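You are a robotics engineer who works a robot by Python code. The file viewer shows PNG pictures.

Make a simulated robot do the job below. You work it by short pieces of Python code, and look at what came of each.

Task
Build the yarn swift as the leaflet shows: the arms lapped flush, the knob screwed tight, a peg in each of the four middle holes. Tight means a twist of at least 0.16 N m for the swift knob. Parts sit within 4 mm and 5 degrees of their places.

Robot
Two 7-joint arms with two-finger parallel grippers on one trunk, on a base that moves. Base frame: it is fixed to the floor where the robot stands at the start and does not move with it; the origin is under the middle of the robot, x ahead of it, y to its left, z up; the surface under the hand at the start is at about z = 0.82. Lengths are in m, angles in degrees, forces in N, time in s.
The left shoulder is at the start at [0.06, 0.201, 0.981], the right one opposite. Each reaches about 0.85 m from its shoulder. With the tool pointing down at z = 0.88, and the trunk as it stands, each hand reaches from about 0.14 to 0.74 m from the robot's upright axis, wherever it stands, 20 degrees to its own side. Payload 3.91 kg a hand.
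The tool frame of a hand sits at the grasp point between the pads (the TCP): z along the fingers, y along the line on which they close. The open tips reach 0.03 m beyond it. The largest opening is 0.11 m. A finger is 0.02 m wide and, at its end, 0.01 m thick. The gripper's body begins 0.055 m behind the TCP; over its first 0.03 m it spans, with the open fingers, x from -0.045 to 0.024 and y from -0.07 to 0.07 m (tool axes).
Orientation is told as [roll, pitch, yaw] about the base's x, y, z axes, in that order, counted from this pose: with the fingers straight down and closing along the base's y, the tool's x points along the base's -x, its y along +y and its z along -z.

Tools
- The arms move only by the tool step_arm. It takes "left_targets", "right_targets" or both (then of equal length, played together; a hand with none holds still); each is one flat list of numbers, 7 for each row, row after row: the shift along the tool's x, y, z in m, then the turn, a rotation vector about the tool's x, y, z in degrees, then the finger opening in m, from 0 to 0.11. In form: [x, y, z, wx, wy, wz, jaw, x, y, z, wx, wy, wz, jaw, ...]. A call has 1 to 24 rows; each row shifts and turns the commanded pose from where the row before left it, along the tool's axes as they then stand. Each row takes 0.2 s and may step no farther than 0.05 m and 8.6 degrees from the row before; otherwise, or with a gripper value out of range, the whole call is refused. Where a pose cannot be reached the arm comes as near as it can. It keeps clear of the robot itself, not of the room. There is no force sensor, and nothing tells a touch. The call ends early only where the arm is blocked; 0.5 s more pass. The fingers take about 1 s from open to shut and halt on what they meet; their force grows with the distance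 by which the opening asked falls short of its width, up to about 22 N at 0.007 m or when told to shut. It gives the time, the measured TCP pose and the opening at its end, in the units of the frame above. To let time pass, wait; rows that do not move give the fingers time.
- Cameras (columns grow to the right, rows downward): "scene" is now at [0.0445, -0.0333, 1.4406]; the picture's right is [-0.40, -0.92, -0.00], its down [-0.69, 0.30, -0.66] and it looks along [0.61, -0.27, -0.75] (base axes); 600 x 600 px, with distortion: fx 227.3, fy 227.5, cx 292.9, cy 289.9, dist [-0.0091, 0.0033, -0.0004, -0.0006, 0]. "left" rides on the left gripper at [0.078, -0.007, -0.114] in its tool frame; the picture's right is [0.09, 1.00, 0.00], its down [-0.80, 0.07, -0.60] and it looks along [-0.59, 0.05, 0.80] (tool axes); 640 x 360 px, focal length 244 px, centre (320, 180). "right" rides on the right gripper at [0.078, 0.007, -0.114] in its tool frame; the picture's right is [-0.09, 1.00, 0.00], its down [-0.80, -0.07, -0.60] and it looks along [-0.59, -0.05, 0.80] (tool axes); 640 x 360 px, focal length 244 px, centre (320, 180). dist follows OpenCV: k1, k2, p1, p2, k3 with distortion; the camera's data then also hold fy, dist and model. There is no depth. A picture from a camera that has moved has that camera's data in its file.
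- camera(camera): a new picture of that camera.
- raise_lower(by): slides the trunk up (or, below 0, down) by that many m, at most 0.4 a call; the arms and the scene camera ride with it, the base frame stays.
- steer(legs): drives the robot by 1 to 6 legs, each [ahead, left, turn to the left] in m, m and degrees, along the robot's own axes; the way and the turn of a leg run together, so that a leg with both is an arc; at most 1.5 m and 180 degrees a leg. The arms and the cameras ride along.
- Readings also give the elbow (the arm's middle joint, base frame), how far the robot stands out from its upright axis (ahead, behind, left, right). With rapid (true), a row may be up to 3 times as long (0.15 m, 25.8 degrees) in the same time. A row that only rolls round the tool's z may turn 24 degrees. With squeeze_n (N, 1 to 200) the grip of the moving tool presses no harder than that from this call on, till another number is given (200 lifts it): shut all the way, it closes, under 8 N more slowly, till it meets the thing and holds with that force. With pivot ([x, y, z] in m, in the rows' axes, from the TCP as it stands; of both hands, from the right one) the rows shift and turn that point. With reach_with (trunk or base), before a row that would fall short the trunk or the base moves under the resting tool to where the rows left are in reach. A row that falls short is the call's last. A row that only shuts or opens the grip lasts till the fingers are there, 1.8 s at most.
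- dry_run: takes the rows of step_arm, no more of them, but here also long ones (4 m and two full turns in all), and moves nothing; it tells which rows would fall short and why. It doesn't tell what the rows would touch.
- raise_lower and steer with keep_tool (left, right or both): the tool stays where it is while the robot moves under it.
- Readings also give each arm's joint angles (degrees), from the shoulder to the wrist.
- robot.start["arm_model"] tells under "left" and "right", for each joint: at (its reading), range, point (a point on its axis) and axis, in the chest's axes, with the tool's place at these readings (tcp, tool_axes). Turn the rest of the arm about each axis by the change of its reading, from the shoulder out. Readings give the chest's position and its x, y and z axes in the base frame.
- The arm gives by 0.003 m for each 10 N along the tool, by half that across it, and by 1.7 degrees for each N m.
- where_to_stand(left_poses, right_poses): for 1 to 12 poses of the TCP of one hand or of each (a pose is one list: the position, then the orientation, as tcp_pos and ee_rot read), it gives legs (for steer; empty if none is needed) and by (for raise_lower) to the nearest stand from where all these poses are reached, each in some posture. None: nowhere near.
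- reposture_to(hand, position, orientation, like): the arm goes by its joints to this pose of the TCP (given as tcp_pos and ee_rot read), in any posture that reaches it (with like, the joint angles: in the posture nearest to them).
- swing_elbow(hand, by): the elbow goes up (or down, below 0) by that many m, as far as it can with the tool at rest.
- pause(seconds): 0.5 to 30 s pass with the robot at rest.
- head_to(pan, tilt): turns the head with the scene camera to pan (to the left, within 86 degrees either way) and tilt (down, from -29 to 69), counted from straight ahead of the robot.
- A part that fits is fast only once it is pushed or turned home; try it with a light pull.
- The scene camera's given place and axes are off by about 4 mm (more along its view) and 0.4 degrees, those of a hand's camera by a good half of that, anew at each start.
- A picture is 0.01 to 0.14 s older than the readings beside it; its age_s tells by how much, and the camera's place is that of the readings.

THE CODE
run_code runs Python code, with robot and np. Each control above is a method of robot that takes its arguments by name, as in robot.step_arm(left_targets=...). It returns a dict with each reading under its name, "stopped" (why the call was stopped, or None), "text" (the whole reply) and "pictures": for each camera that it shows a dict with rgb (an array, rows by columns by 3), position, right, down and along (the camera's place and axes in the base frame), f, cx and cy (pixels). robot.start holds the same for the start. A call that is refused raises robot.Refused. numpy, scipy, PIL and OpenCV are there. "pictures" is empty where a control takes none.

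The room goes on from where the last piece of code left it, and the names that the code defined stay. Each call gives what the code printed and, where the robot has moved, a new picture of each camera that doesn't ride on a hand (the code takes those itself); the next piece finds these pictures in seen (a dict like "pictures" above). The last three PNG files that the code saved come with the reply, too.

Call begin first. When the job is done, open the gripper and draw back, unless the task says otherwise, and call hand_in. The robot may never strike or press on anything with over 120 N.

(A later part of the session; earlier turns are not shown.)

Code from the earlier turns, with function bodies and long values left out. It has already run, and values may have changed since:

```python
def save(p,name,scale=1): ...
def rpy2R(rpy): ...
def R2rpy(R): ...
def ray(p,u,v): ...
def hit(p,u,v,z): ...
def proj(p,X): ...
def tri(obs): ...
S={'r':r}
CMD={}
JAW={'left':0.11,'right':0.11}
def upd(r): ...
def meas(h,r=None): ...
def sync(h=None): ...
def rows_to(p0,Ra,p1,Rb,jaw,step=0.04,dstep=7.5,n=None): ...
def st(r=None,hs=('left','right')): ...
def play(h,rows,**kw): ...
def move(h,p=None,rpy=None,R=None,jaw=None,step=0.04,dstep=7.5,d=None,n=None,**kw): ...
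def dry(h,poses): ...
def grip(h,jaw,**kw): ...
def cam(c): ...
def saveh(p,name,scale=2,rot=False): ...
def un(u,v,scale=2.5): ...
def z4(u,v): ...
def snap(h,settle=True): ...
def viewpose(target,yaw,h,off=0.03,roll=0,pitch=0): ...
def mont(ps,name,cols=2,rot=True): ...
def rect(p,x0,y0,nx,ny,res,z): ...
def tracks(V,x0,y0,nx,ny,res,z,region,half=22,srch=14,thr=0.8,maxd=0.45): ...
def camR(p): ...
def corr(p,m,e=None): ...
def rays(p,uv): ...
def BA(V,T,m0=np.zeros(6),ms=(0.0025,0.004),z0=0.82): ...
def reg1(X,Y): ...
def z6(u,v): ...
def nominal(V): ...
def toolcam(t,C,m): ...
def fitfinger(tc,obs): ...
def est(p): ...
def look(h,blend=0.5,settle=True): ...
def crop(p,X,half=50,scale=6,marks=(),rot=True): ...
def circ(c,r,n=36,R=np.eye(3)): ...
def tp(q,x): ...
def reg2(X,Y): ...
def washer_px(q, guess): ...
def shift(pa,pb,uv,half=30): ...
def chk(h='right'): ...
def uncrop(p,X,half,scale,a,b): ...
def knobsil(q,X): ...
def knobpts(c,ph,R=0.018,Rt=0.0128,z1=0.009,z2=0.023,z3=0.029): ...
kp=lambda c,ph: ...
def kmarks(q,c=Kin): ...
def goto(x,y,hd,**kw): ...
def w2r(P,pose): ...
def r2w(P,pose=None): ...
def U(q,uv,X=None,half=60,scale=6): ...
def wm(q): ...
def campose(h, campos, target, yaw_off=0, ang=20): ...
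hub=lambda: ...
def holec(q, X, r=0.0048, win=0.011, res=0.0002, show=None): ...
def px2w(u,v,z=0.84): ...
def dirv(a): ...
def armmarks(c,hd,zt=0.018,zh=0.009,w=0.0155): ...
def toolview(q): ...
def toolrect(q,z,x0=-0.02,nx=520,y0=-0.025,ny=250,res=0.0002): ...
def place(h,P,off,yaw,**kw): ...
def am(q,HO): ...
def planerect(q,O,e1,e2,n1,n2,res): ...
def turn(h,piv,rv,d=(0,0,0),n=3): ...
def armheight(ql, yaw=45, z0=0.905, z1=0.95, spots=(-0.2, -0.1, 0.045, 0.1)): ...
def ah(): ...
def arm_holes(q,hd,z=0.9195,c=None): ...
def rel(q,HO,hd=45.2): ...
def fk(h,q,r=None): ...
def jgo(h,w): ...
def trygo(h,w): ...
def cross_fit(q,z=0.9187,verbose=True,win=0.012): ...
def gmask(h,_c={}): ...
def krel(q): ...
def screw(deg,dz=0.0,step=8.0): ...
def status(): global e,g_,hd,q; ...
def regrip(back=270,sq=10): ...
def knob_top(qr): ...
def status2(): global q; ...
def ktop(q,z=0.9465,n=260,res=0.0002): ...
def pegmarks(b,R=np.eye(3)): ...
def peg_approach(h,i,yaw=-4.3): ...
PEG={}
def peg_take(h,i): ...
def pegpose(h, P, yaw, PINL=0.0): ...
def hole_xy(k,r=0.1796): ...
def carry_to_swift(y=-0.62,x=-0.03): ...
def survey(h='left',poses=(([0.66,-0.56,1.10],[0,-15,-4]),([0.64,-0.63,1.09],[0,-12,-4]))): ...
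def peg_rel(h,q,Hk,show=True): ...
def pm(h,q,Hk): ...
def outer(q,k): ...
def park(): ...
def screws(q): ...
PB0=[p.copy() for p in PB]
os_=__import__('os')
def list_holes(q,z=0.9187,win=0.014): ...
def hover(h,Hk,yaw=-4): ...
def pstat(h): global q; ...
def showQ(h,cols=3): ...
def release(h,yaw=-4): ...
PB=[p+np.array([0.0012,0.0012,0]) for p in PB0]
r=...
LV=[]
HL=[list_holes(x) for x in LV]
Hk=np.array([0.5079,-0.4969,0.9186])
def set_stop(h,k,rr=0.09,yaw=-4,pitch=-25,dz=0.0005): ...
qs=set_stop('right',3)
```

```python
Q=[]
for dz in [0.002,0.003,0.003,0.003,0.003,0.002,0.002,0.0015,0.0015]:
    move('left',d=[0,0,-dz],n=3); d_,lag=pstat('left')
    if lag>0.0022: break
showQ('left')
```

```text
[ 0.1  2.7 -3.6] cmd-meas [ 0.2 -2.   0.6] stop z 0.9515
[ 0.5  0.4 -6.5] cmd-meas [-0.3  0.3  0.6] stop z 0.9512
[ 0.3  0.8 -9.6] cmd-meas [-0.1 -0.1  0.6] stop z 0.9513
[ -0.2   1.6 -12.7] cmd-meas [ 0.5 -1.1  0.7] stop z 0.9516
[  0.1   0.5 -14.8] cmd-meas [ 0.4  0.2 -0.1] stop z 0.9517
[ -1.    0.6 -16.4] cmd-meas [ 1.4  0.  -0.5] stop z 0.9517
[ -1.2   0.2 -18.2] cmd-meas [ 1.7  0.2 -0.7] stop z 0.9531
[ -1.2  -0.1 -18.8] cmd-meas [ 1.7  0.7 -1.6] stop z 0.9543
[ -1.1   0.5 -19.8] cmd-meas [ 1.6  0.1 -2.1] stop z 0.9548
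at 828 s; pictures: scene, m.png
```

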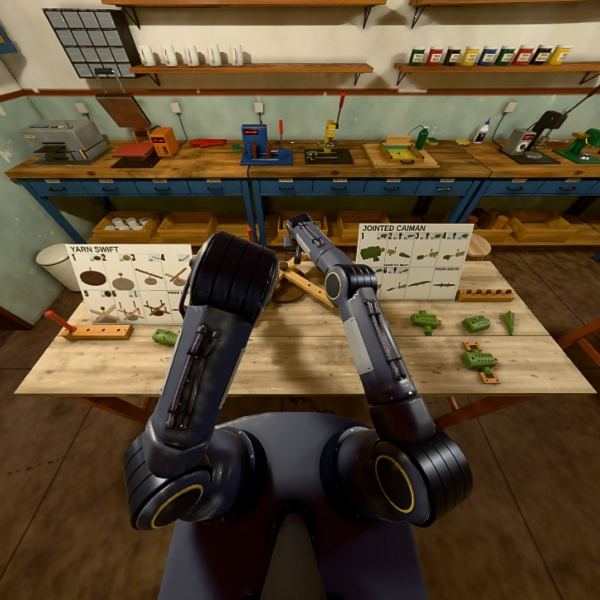

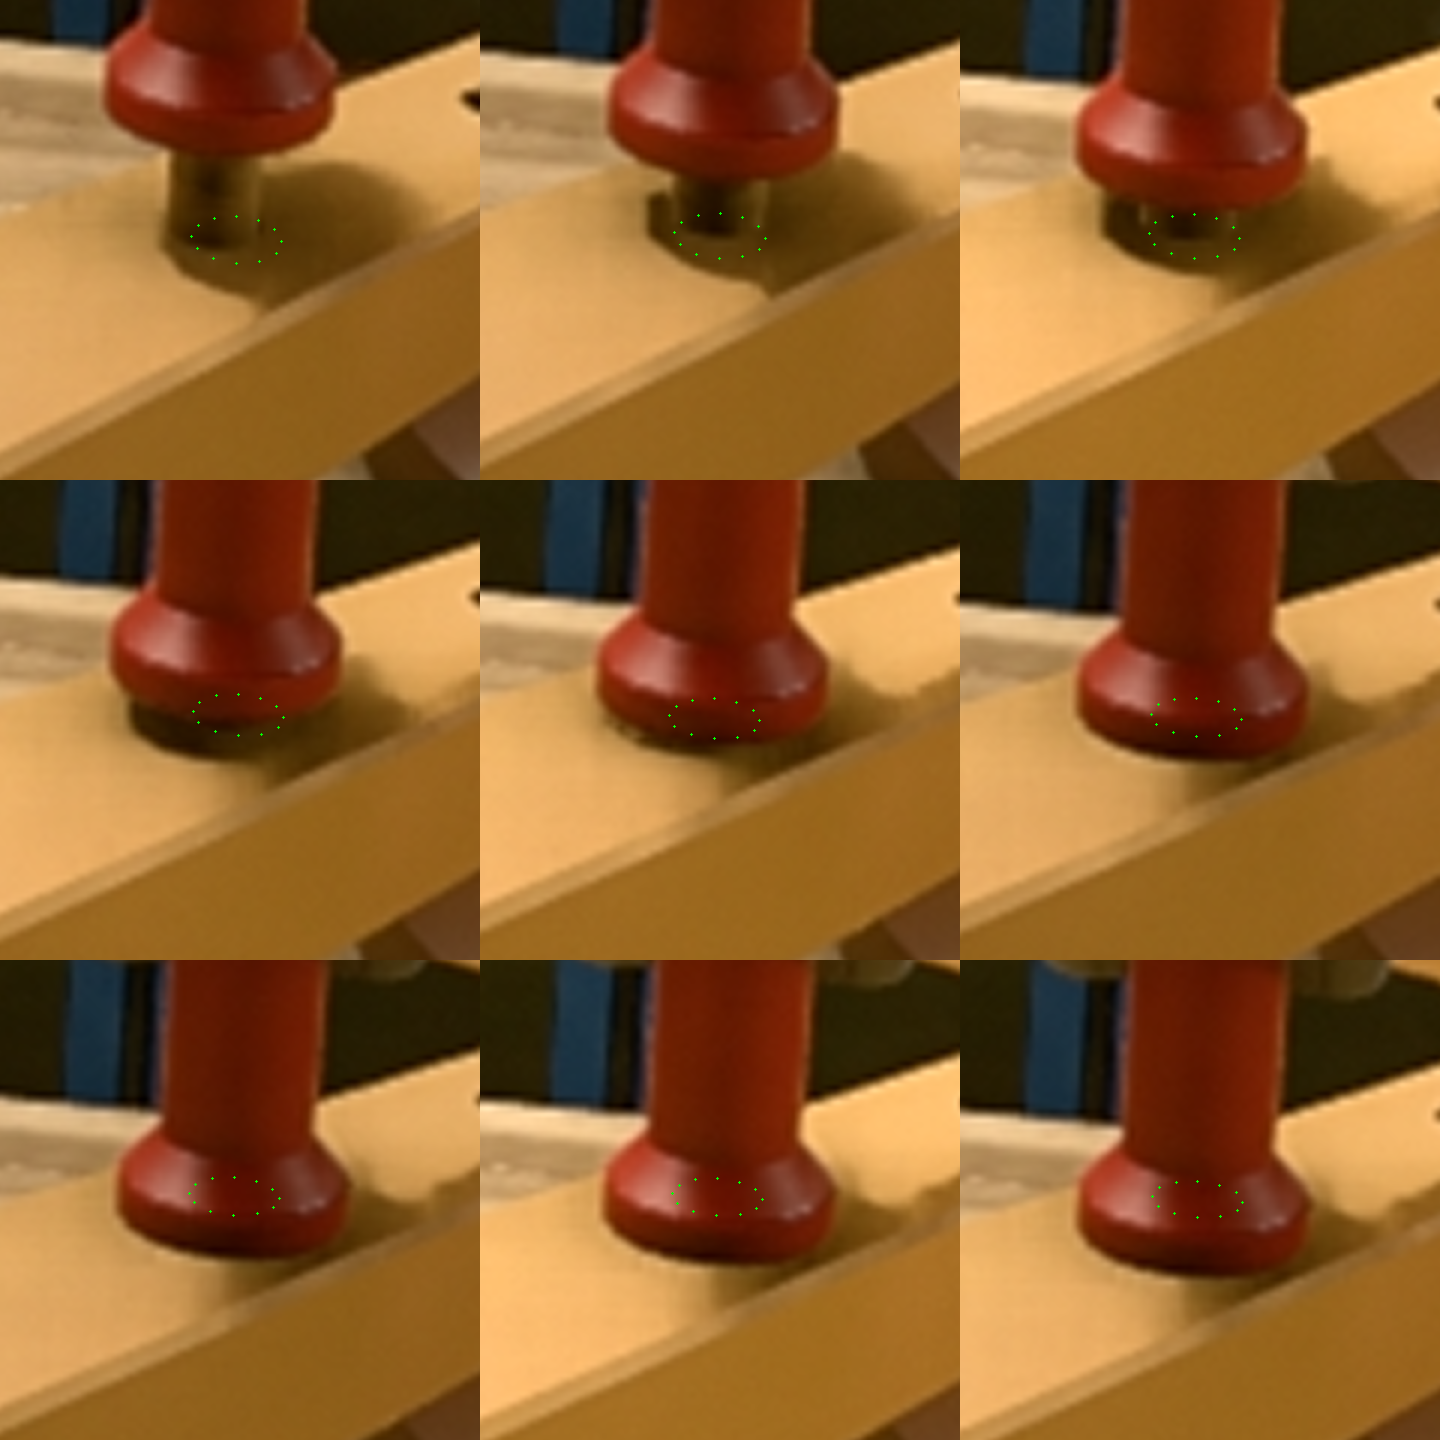

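```python
move('left',d=[0,0,0.002],n=2); release('left')
move('right',d=[0,0,0.008],step=0.003); move('right',d=[-0.04,0,0.14],step=0.03)
q=look('left'); saveh(q,'l.png',2,rot=True)
move('left',d=[-0.02,0.01,0.08],step=0.025); park()
r=goto(-0.165,-0.60,-4.2)
if not r['stopped']: r=goto(-0.12,0.27,-4.2)
move('right',[0.45,0.11,1.05],[0,-8,-4],jaw=0.07); pv=look('right')
print('rack screws now',screws(pv)); dd=[]
for i in (1,2,3):
    h=holec(pv,PB0[i],r=0.0048,win=0.011)
    if h is not None: dd.append(h[0]-PB0[i]); print('empty hole',i,dd[-1]*1000,h[1]*2000)
```

```text
[-58.4, 17.5, -55.3, 112.3, -13.1, 34.9, 13.0] [-17.1, 10.0, -7.9, 112.5, -33.6, 39.2, 27.4]
None [-0.1655, -0.5962, -4.4] 0.0451 0.0
None [-0.1187, 0.2808, -3.1] 0.0451 0.0
rack screws now [array([ 0.4, -0.4]), array([0.2, 1.1])]
empty hole 1 [1.2987 0.1443 0.    ] 10.008324542377554
empty hole 2 [1.1177 0.5252 0.    ] 10.144149539959544
empty hole 3 [0.9531 1.1114 0.    ] 9.830105875765247
at 850 s; pictures: scene, l.png
```

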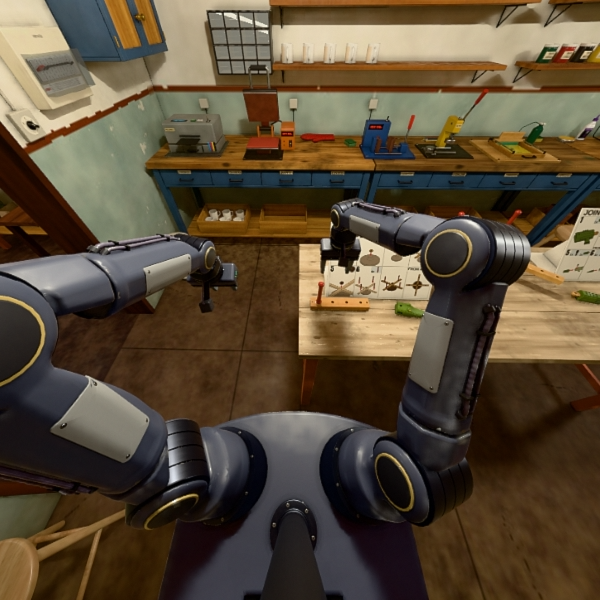

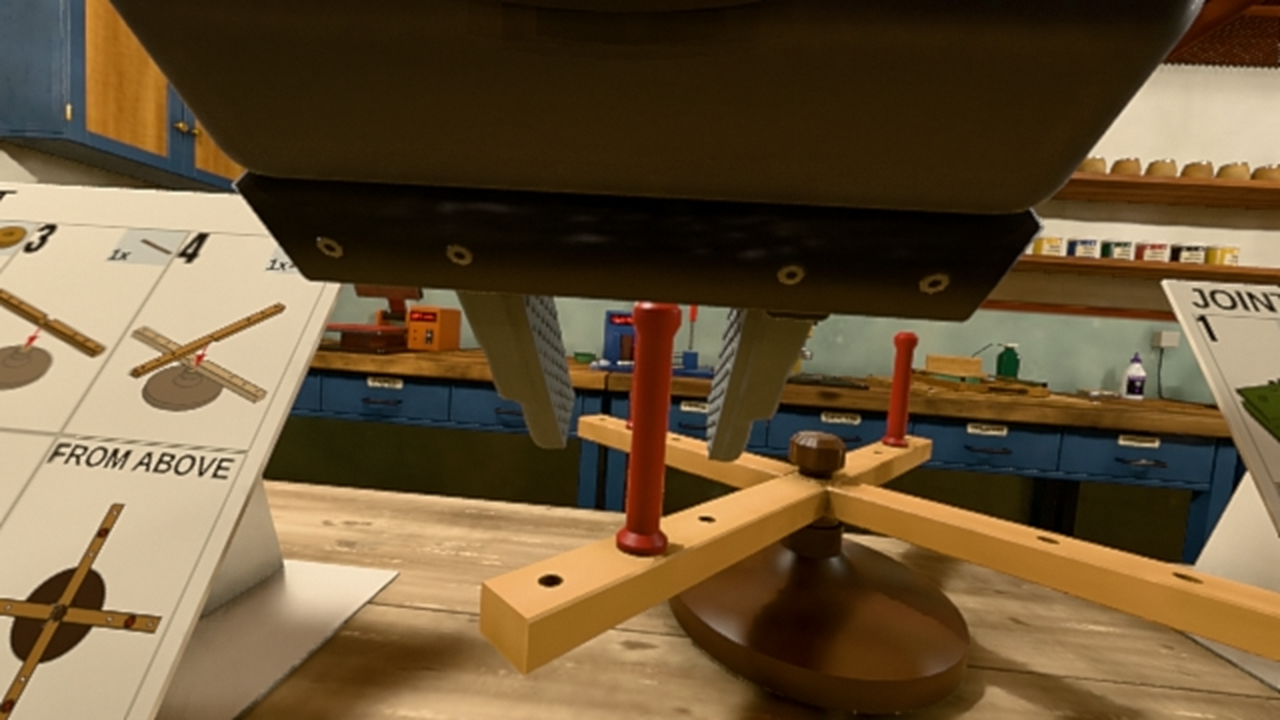

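```python
PB=[p+np.array([0.0011,0.0,0]) for p in PB0]
move('right',[0.38,0.14,1.04],[0,-25,-4])
peg_approach('right',0)
q=look('right',blend=0,settle=False); print('peg in tool',q['R'].T@(PB[0]-q['tcp']))
```

```text
[-0.0005  0.0001  0.0004] [-59.6, 88.4, -67.4, 107.8, -29.1, -31.3, 83.3]
peg in tool [0.0323 0.     0.0375]
at 857 s; pictures: scene, m.png
```

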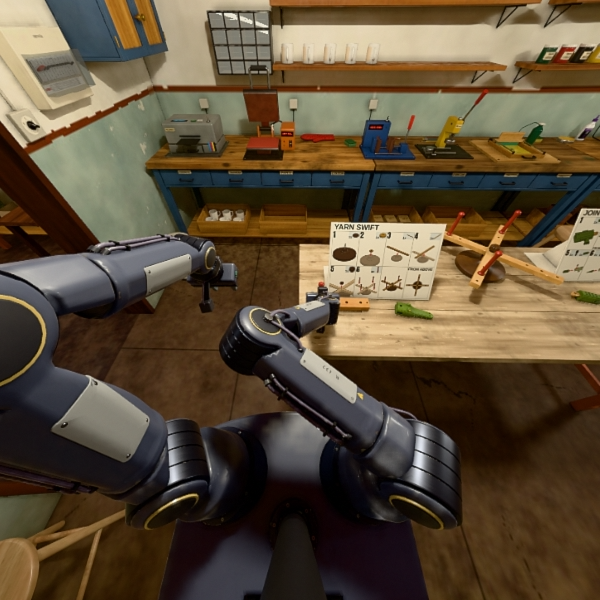

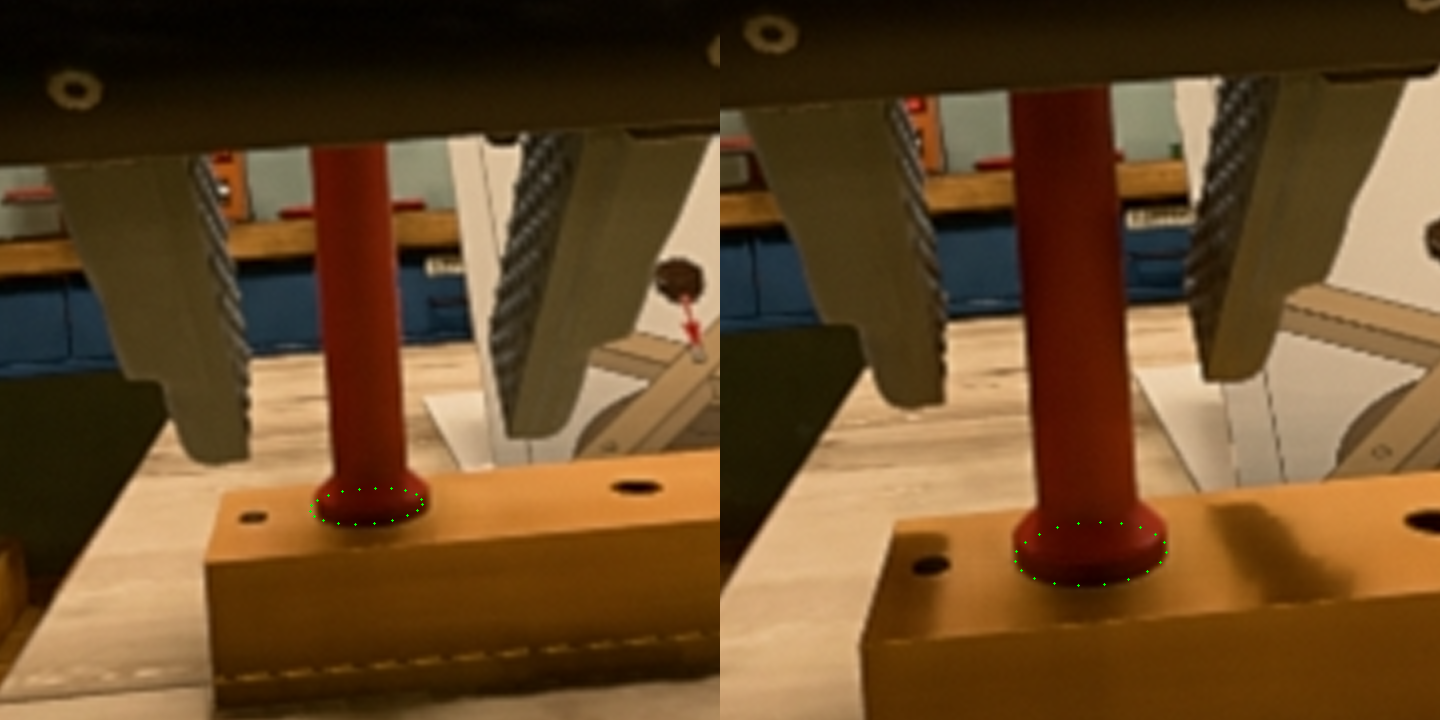

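```python
peg_take('right',0); PEG['right']['b'][1]=0.0; PEG['right']['ax'][1]=0.0
move('right',d=[-0.03,0,0.04],step=0.02); move('right',[0.40,0.10,1.07],[0,-40,-4],step=0.02); chk(); st(hs=['right']); print(S['r']['right_elbow'])
move('right',r2w([0.50,-0.2,1.09]),[0,-25,-4],step=0.02); chk(); st(); print(S['r']['right_elbow'])
```

```text
0.0149 [0.0322 0.0004 0.0376] [-0.7673 -0.0051 -0.6413]
cmd-meas [ 0.0014 -0.0005 -0.0016]
0.0149 cmd-meas [0.0004 0.     0.0001]
right open 0.0149 [0.4005, 0.099, 1.0694]
right [0.4005, 0.099, 1.0694] [0.4, -39.8, -3.9] open 0.0149 q [-33.4, 23.0, -22.4, 112.2, -59.8, 19.3, 61.4] | cmd-meas mm [-0.5  1.   0.6]
[0.0342, 0.0325, 1.4244]
right open 0.0149 [0.3691, 0.056, 1.093]
left [0.3557, 0.4501, 1.0902] [0.0, -24.7, -2.6] open 0.0451 q [-58.5, 17.4, -55.4, 112.4, -13.2, 34.8, 13.1] | cmd-meas mm [-0.5 -1.1 -0.4]
right [0.3691, 0.056, 1.093] [0.2, -24.9, -4.0] open 0.0149 q [-17.3, 16.2, -8.1, 105.3, -32.2, 40.5, 27.6] | cmd-meas mm [ 0.7 -2.1 -3. ]
[0.0115, -0.0119, 1.4177]
at 867 s; pictures: scene, m.png
```

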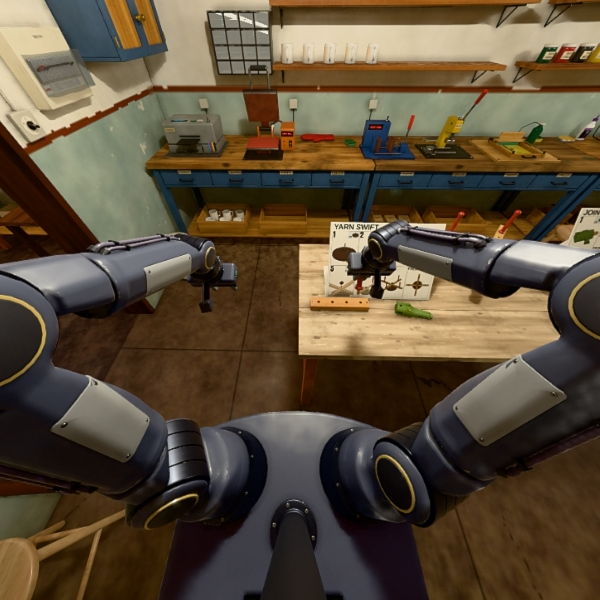

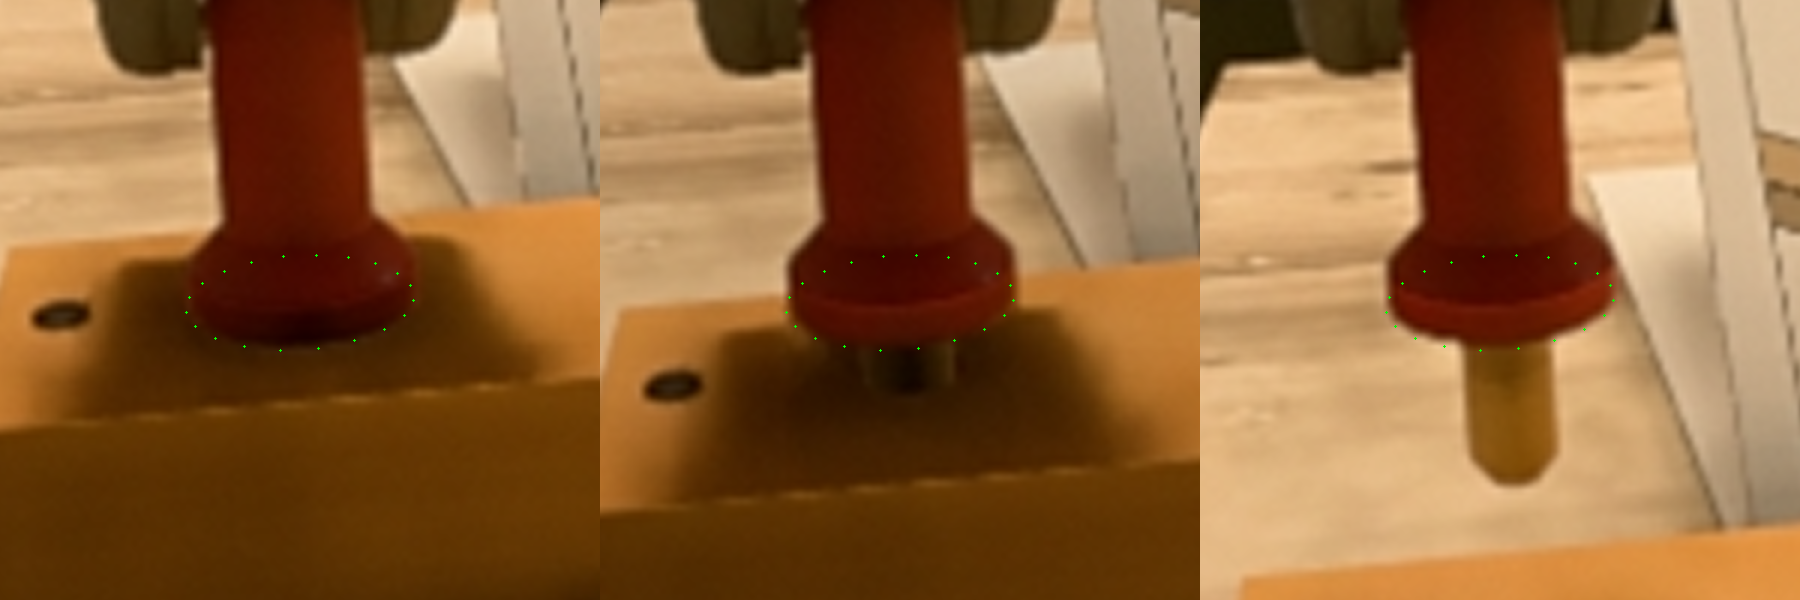

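```python
r=goto(-0.175,-0.61,-4.2)
move('left',d=[0,0,0.05])
if not r['stopped']: r=goto(-0.055,-0.635,-4.2)
chk(); LV=[]
for p,o in (([0.50,-0.81,1.11],[0,-12,-4]),([0.49,-0.69,1.11],[0,-12,-4]),([0.45,-0.70,1.07],[0,-28,-4])):
    move('right',p,o,step=0.03,dstep=6); LV.append(look('right'))
HL=[list_holes(x) for x in LV]
for key in sorted(set().union(*HL)):
    o=[(x,*proj(x,h[key])) for x,h in zip(LV,HL) if key in h]
    if len(o)>1: print(key,tri(o))
mont([np.ascontiguousarray(rect(x,0.42,-0.84,540,540,0.0008,0.9187)[0].transpose(1,0,2)[::-1,::-1]) for x in LV],'m.png',cols=3,rot=False)
```

```text
None [-0.1893, -0.5958, -5.2] 0.0451 0.0149
None [-0.0499, -0.6357, -4.3] 0.0451 0.0149
right open 0.0149 [0.4363, -0.8658, 1.0923]
(0, 0.1297) [-1.4  0.5] 8.4; (0, 0.1796) [-0.5 -6.9] 9.3; (0, 0.2295) [-0.6  0.6] 9.8; (1, 0.1297) [-1.3  0.3] 8.8; (2, 0.1297) [-0.8  0.4] 8.6; (2, 0.1796) [-0.5  0.5] 8.8; 
(1, 0.1297) [-0.7 -0.3] 8.7; (1, 0.1796) [-6.8 -4.3] 10.1; (2, 0.1297) [-1.4 -0.1] 9.7; (2, 0.1796) [-0.1 -0.1] 9.1; (2, 0.2295) [-0. -0.] 9.0; (3, 0.1297) [-2.   2.1] 9.9; 
(1, 0.1297) [0.4 1. ] 8.6; (1, 0.1796) [-1.6  0.2] 8.1; (2, 0.1297) [-8.5  0.5] 10.6; (2, 0.1796) [0.8 0.4] 8.7; (2, 0.2295) [1.1 0.4] 9.0; 
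(1, 0.1297) (array([ 0.541 , -0.5345,  0.9209]), [array([0.3, 0.3]), array([ 0.2, -0.2]), array([-0.5, -0.1])])
(1, 0.1796) (array([ 0.4961, -0.5092,  0.9313]), [array([ 0.7, -0.3]), array([-0.8,  0.3])])
(2, 0.1297) (array([ 0.5433, -0.7167,  0.9119]), [array([-1.7, -0.9]), array([ 0.7, -0.9]), array([0.9, 1.9])])
(2, 0.1796) (array([ 0.5059, -0.7513,  0.9202]), [array([0.2, 0.3]), array([ 0.2, -0.1]), array([-0.4, -0.2])])
(2, 0.2295) (array([ 0.4704, -0.7856,  0.9214]), [array([ 0.3, -0. ]), array([-0.4,  0.1])])
at 880 s; pictures: scene, m.png
```

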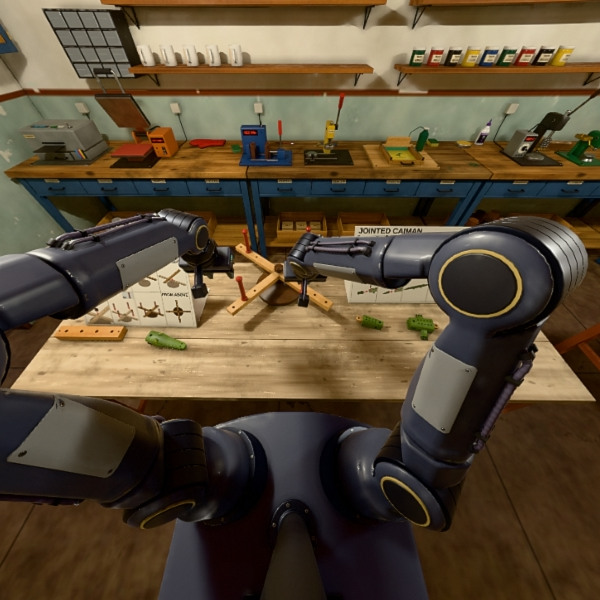

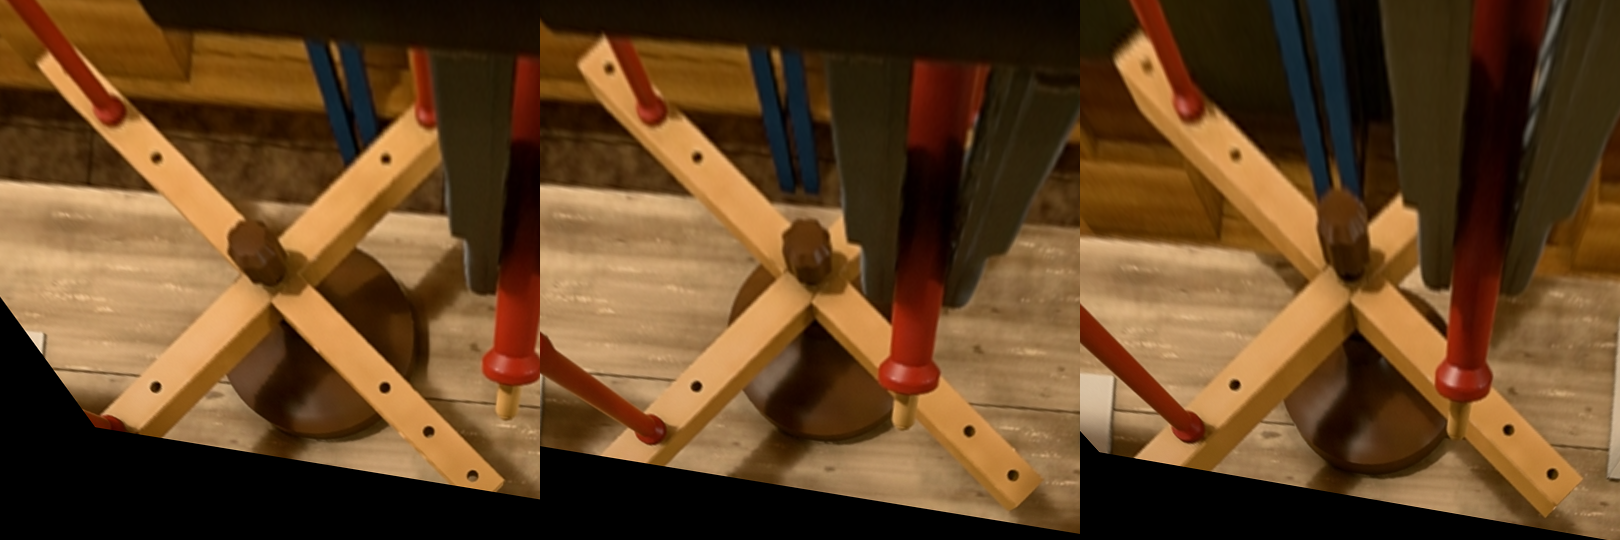

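```python
Hk=np.array([0.5062,-0.7514,0.9195])
move('right',[0.46,-0.76,1.06],[0,-40,-4],step=0.03,dstep=6)
move('left',[0.60,-0.55,1.14],[0,-25,8],jaw=0.0,step=0.03)
qs=set_stop('left',0,yaw=8,dz=0.001); saveh(qs,'l.png',1.5,rot=True)
hover('right',Hk); print(S['r']['right_elbow'],S['r']['left_elbow'])
```

```text
every row is in reach
[-0.0003 -0.0012 -0.0006] [-23.2, 72.7, -38.4, 45.8, 9.2, 46.0, 18.8]
pin-hole(model) mm [ 0.  -0.6 16.3] hole seen-model [ 4.3 -0.5  0. ] 9.3 tilt [-0.03 -0.14]
pin-hole(model) mm [ 0.1 -0.7  7.2] hole seen-model [ 4.4 -1.9  0. ] 7.9 tilt [-0.04 -0.12]
[-69.6, 72.7, -71.8, 113.0, -50.4, -24.3, 93.6]
[0.1229, -0.6014, 1.3001] [0.3092, -0.5434, 1.2467]
at 895 s; pictures: scene, l.png, m.png
```

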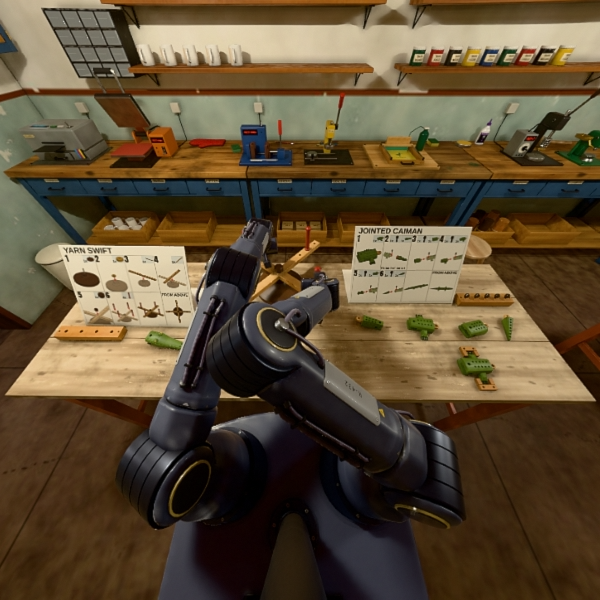

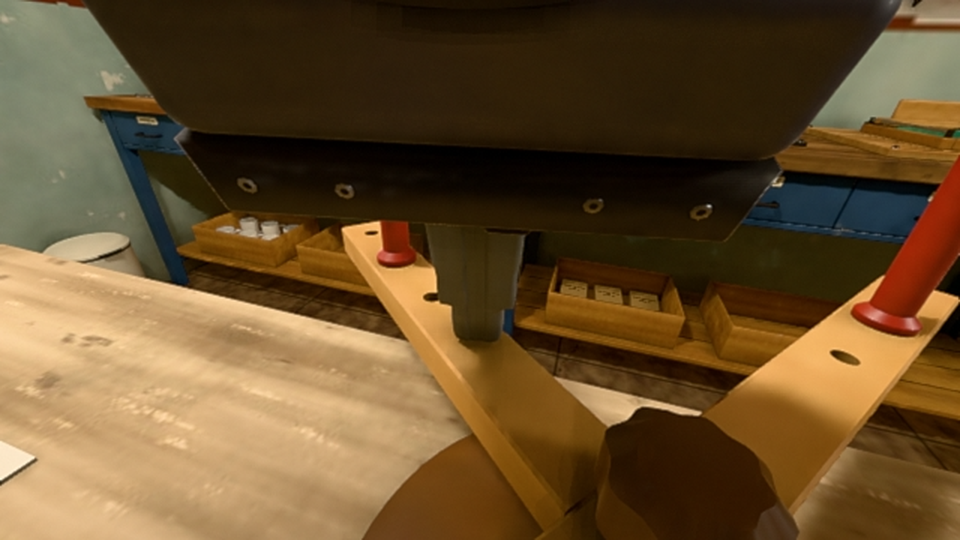

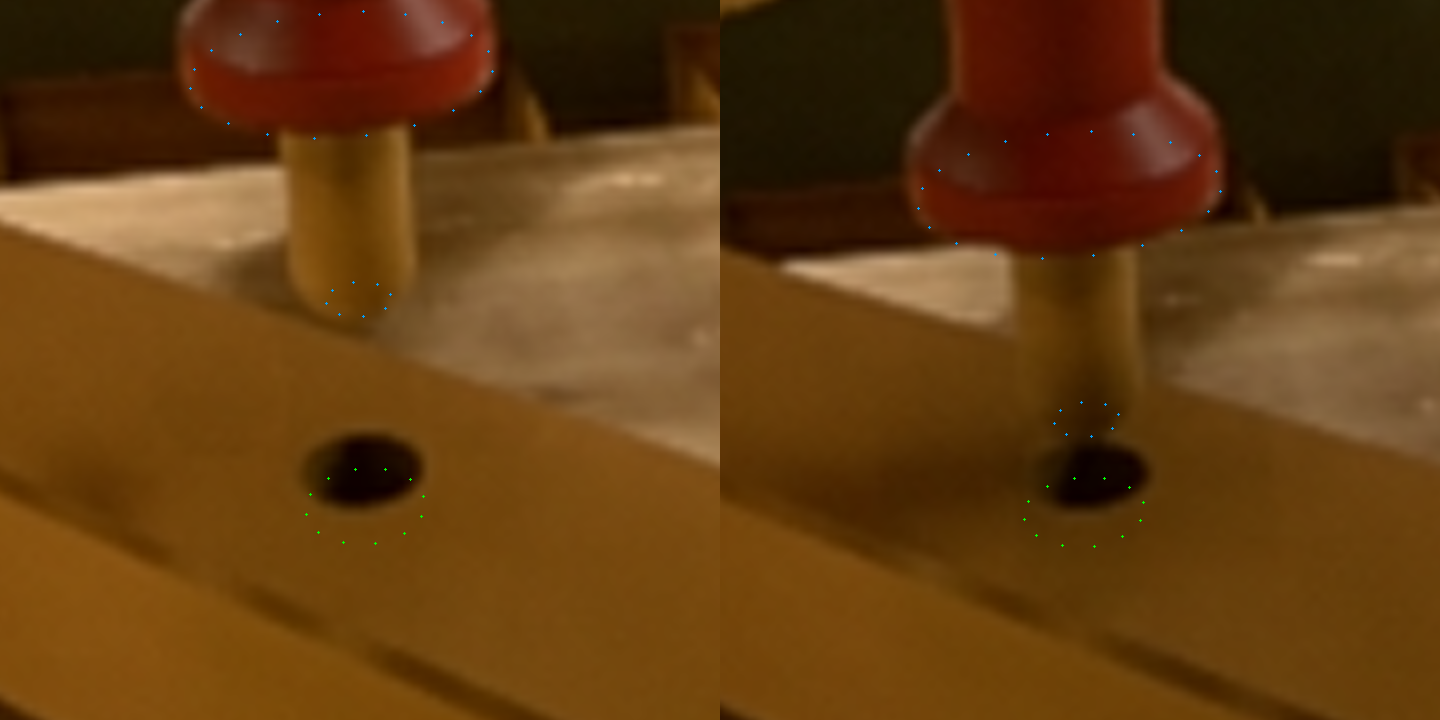

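```python
Q=[]
move('left',d=[0,0,0.0012],n=2); pstat('right'); peg_rel('right',q,Hk)
move('right',d=[0.0003,-0.0002,-0.002],n=2); pstat('right')
move('right',d=[0,0,-0.002],n=2); pstat('right')
move('right',d=[0,0,-0.002],n=2); pstat('right')
showQ('right',4)
```

```text
[ 0.1 -0.7  7.2] cmd-meas [ 0.   0.4 -0.6] stop z 0.9512
pin-hole(model) mm [ 0.1 -0.7  7.2] hole seen-model [ 0.8 -1.   0. ] 8.8 tilt [-0.04 -0.12]
[ 1.  -0.6  4.6] cmd-meas [-0.7  0.2 -0. ] stop z 0.9512
[ 0.7 -0.6  3.5] cmd-meas [-0.4  0.2 -0.9] stop z 0.9512
[ 0.8 -1.   0.9] cmd-meas [-0.4  0.5 -0.3] stop z 0.9512
at 899 s; pictures: scene, m.png
```

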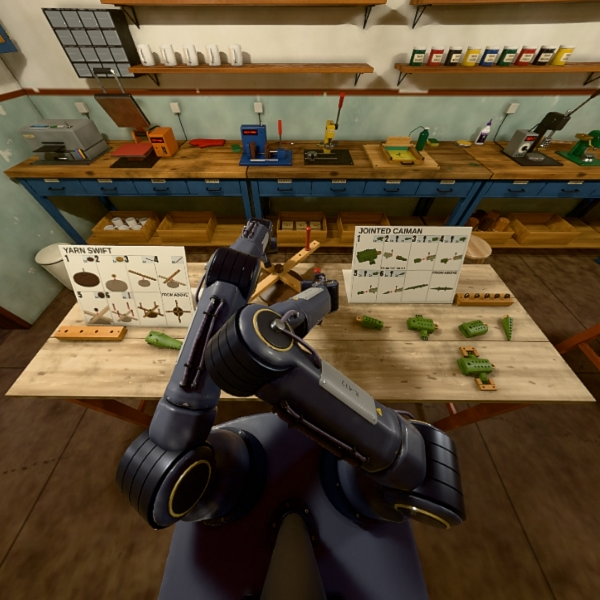

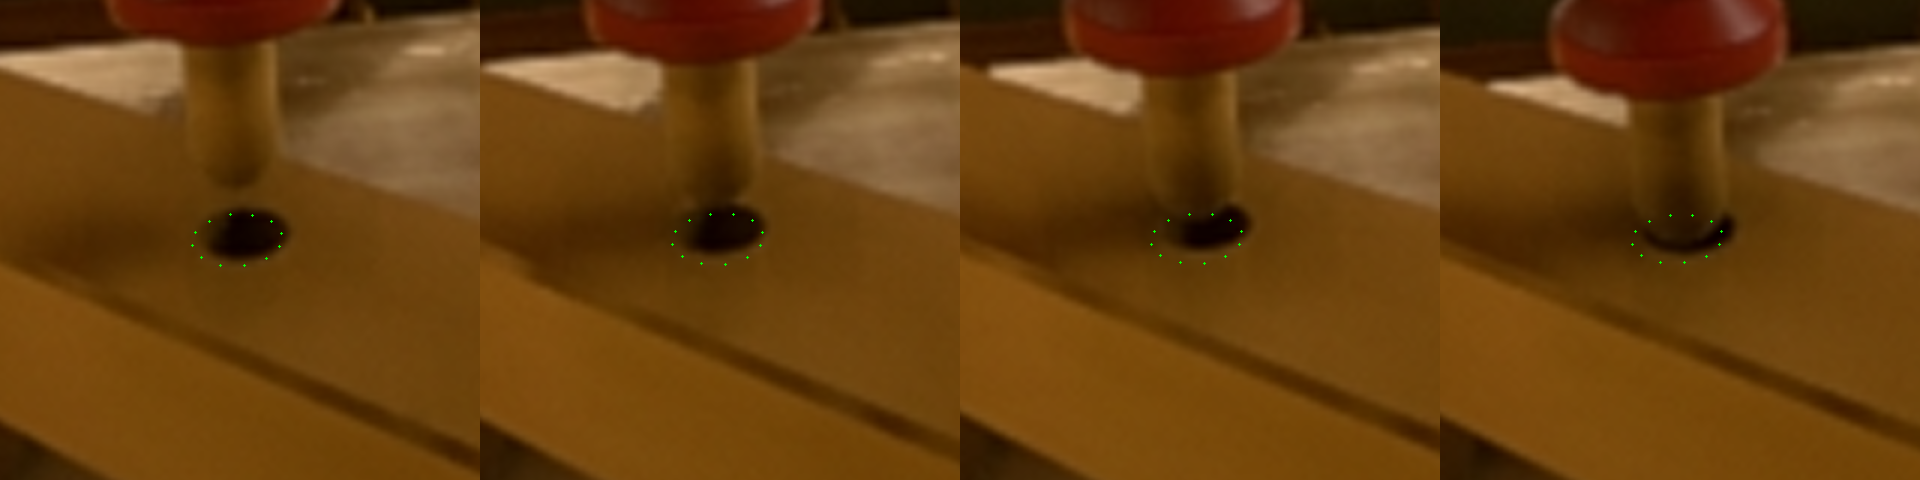

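```python
Q=[]
move('right',d=[-0.0002,-0.0005,-0.0015],n=2); pstat('right')
for dz in [0.002,0.003,0.003,0.003,0.003,0.002,0.002,0.0015,0.0015]:
    move('right',d=[0,0,-dz],n=3); d_,lag=pstat('right')
    if lag>0.0025: break
Q=Q[:1]+Q[-8:]; showQ('right')
```

```text
[ 0.6 -0.8 -1.3] cmd-meas [-0.5 -0.1  0.4] stop z 0.9512
[ 1.3 -2.2 -3.9] cmd-meas [-1.2  1.3  1. ] stop z 0.9512
[ 0.3 -1.2 -5.5] cmd-meas [-0.2  0.3 -0.4] stop z 0.9512
[-0.9 -1.1 -8. ] cmd-meas [ 1.1  0.3 -1. ] stop z 0.9512
[ -0.2  -0.7 -12.8] cmd-meas [ 0.4 -0.8  0.9] stop z 0.9512
[ -0.7  -1.7 -15.5] cmd-meas [0.9 0.2 0.6] stop z 0.9512
[  0.6  -2.7 -16.6] cmd-meas [-0.4  1.3 -0.3] stop z 0.9513
[ -0.1  -2.2 -19.2] cmd-meas [0.3 0.8 0.3] stop z 0.953
[ -0.4  -1.4 -20.4] cmd-meas [0.7 0.  0. ] stop z 0.9519
[ -0.7  -2.  -20.5] cmd-meas [ 1.1  0.7 -1.4] stop z 0.9523
at 913 s; pictures: scene, m.png
```

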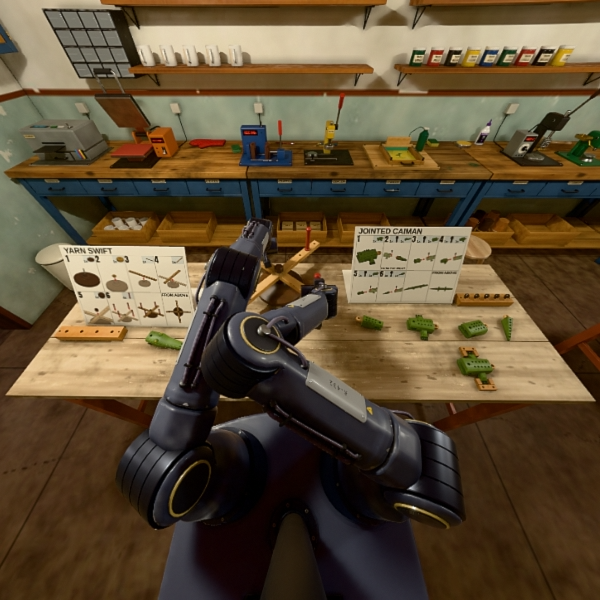

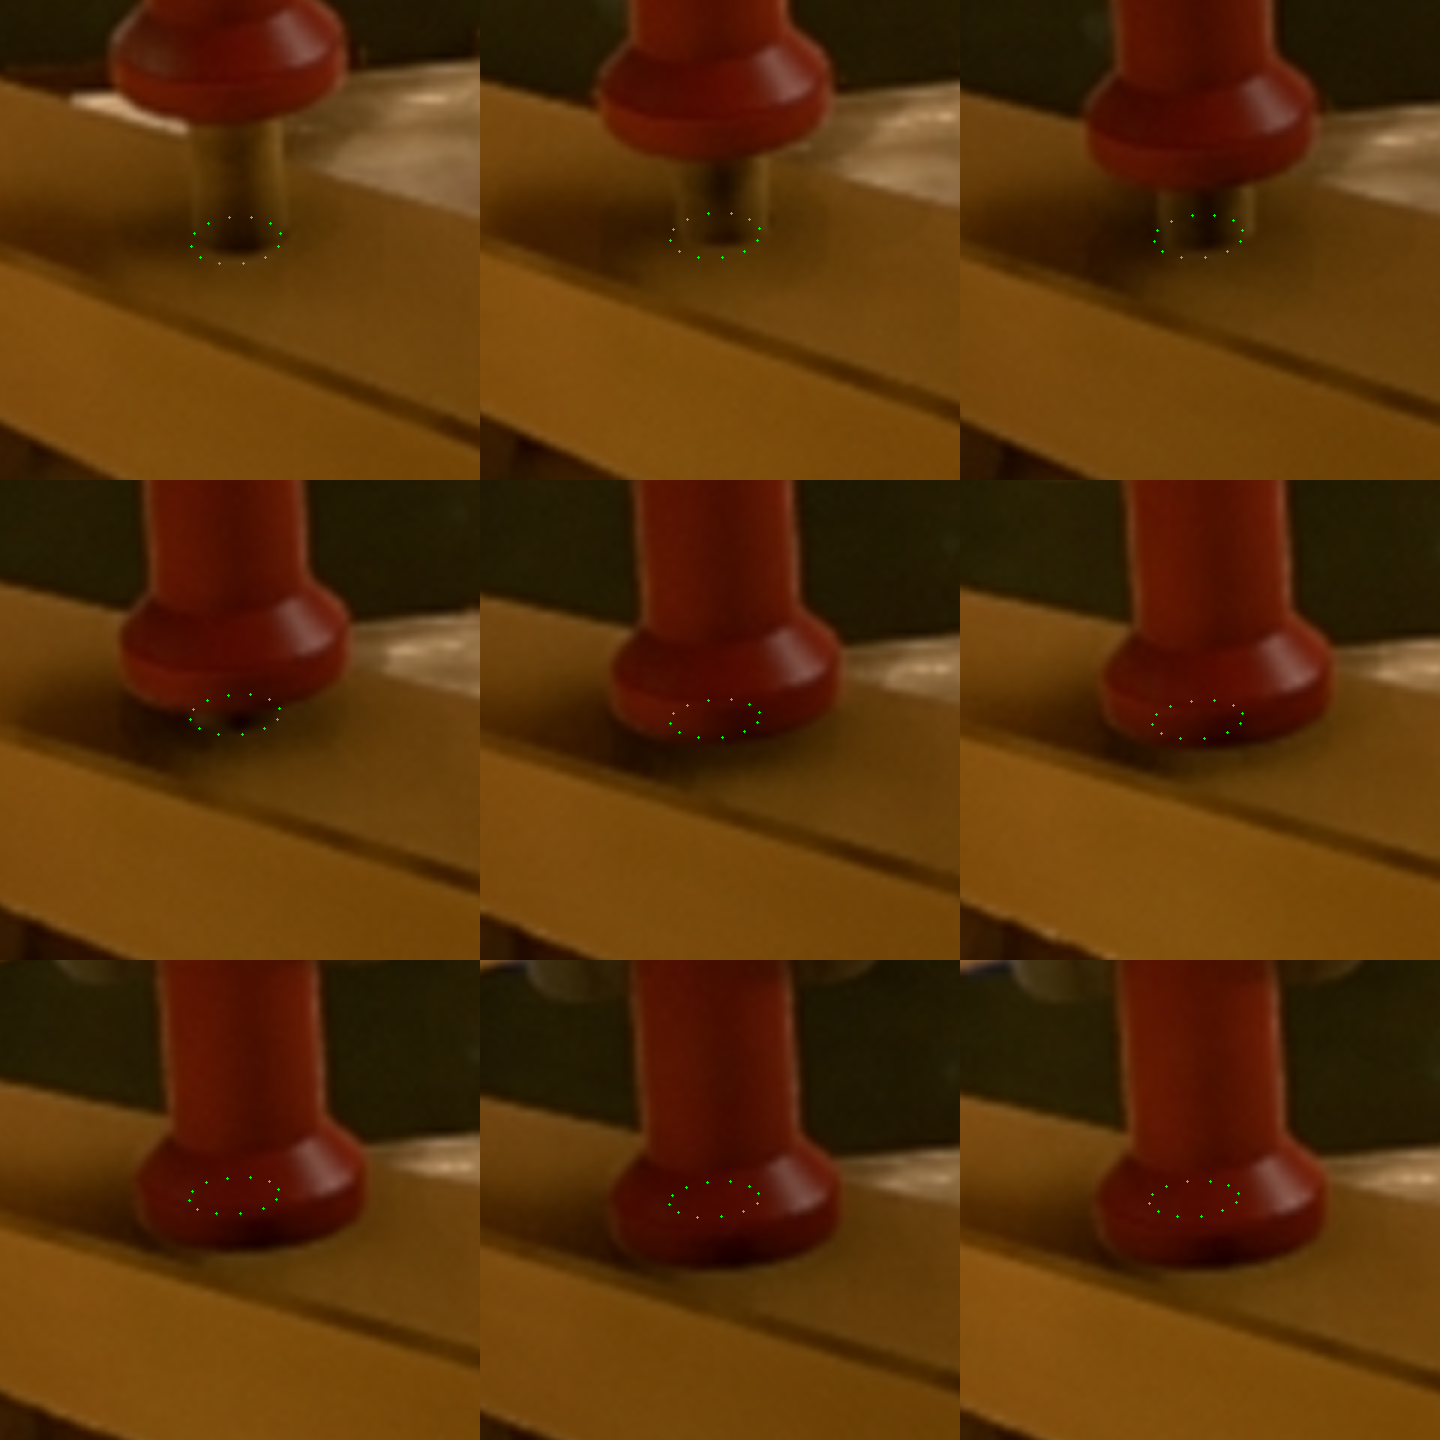

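```python
import inspect
print(st())
print(CMD, JAW)
```

```text
left [0.6933, -0.5633, 0.9523] [-0.1, -25.2, 8.2] open 0.0001 q [-23.2, 72.6, -38.4, 45.7, 9.2, 46.2, 18.8] | cmd-meas mm [ 0.2 -0.1 -0.5]
right [0.4971, -0.752, 0.9654] [-0.2, -50.3, -4.1] open 0.0149 q [-68.7, 79.5, -71.6, 113.3, -42.9, -27.8, 91.7] | cmd-meas mm [ 1.   0.1 -1. ]
None
{'left': (array([ 0.6935, -0.5634,  0.9518]), array([[-0.8969, -0.1402,  0.4194],
       [-0.127 ,  0.9901,  0.0595],
       [-0.4236,  0.0001, -0.9059]])), 'right': (array([ 0.4981, -0.7519,  0.9644]), array([[-0.6395,  0.0676,  0.7658],
       [ 0.0442,  0.9977, -0.0512],
       [-0.7675,  0.0011, -0.6411]]))} {'left': 0.0, 'right': 0.0}
at 913 s; pictures: none, as the robot has not moved
```

```python
move('right',d=[0,0,0.001],n=1); release('right'); st()
p=look('right'); saveh(p,'r_after.png',2)
```

```text
left [0.6939, -0.5634, 0.9519] [0.0, -25.1, 8.2] open 0.0001 q [-23.1, 72.6, -38.4, 45.6, 9.2, 46.3, 18.8] | cmd-meas mm [-0.4 -0.  -0.1]
right [0.4294, -0.7488, 1.0017] [-0.3, -50.0, -4.0] open 0.0449 q [-80.7, 72.1, -75.1, 126.0, -45.8, -26.4, 90.9] | cmd-meas mm [-1.1  1.7  1.7]
at 918 s; pictures: scene, r_after.png
```

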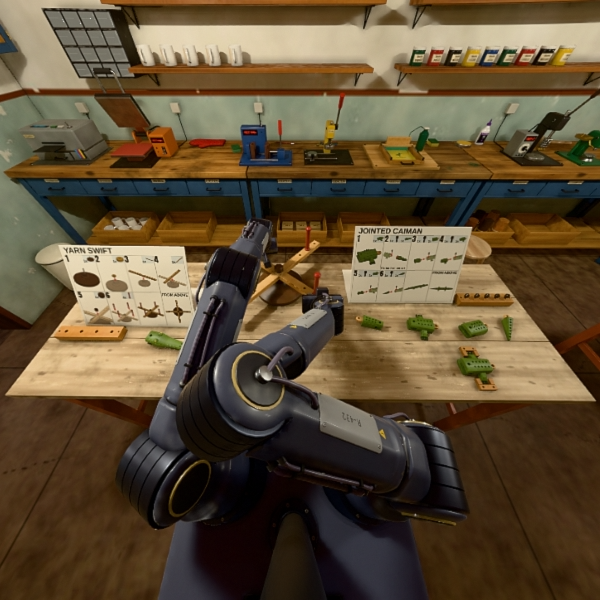

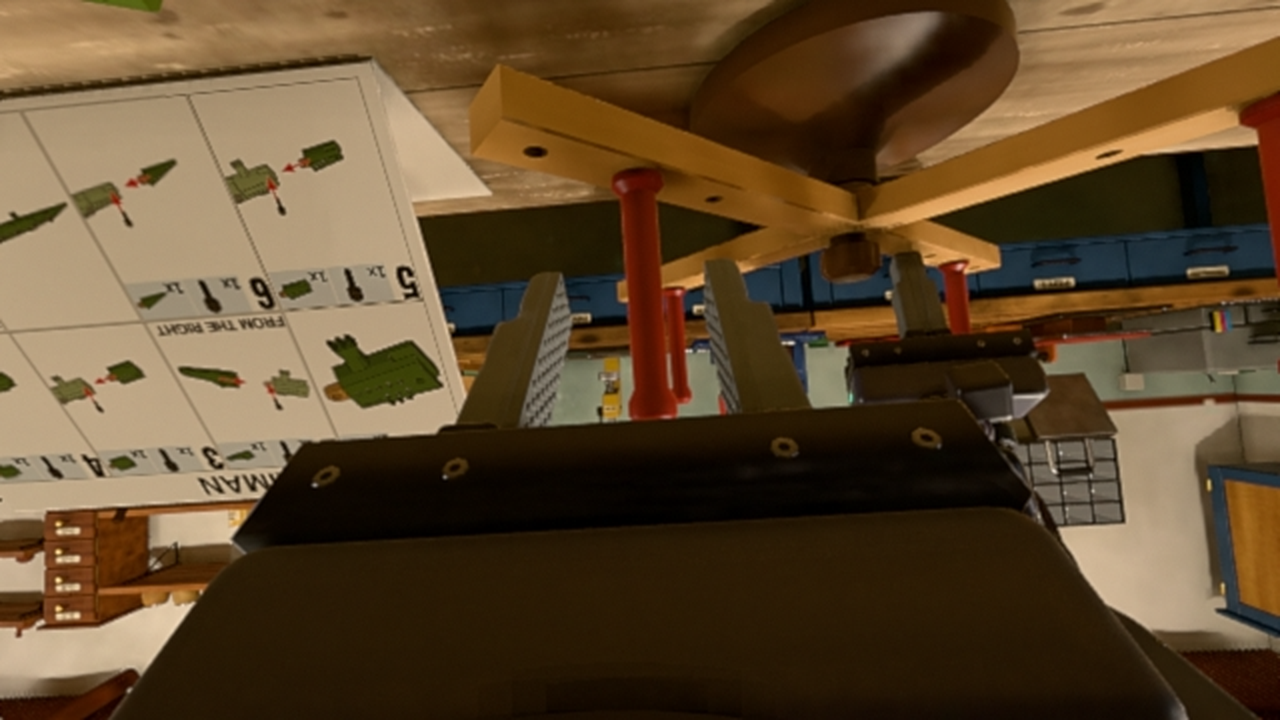

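```python
move('left',d=[0,0,0.008],step=0.003); st()
move('left',d=[-0.04,0,0.14],step=0.03); st()
move('left',d=[-0.02,0,0.04],step=0.03); st()
p=look('left'); saveh(p,'l_after.png',2)
print({k:v for k,v in S['r'].items() if 'elbow' in k})
```

```text
left [0.6927, -0.5639, 0.9599] [0.0, -25.1, 8.2] open 0.0001 q [-23.5, 71.8, -38.5, 45.7, 9.1, 47.0, 18.7] | cmd-meas mm [ 0.8  0.5 -0.1]
right [0.4294, -0.7485, 1.0016] [-0.3, -50.0, -4.0] open 0.0449 q [-80.7, 72.1, -75.1, 126.0, -45.7, -26.4, 90.9] | cmd-meas mm [-1.1  0.6  0.8]
left [0.653, -0.5659, 1.0989] [0.0, -25.1, 8.2] open 0.0001 q [-31.7, 57.4, -40.7, 50.2, 5.4, 58.4, 19.0] | cmd-meas mm [0.5 2.5 0.9]
right [0.429, -0.7471, 1.0023] [-0.3, -50.0, -4.0] open 0.0449 q [-80.7, 72.1, -75.0, 126.0, -45.7, -26.3, 90.9] | cmd-meas mm [-0.7 -0.8  0.1]
left [0.6347, -0.5628, 1.1404] [0.0, -25.1, 8.2] open 0.0001 q [-35.1, 53.2, -43.0, 51.8, 5.4, 61.9, 18.5] | cmd-meas mm [-1.2 -0.6 -0.6]
right [0.4292, -0.747, 1.0023] [-0.3, -50.0, -4.0] open 0.0449 q [-80.7, 72.1, -75.0, 126.0, -45.7, -26.3, 90.9] | cmd-meas mm [-0.9 -0.9  0.1]
{'left_elbow': [0.2384, -0.5327, 1.3465], 'right_elbow': [0.0618, -0.5806, 1.3106]}
at 922 s; pictures: scene, l_after.png
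```

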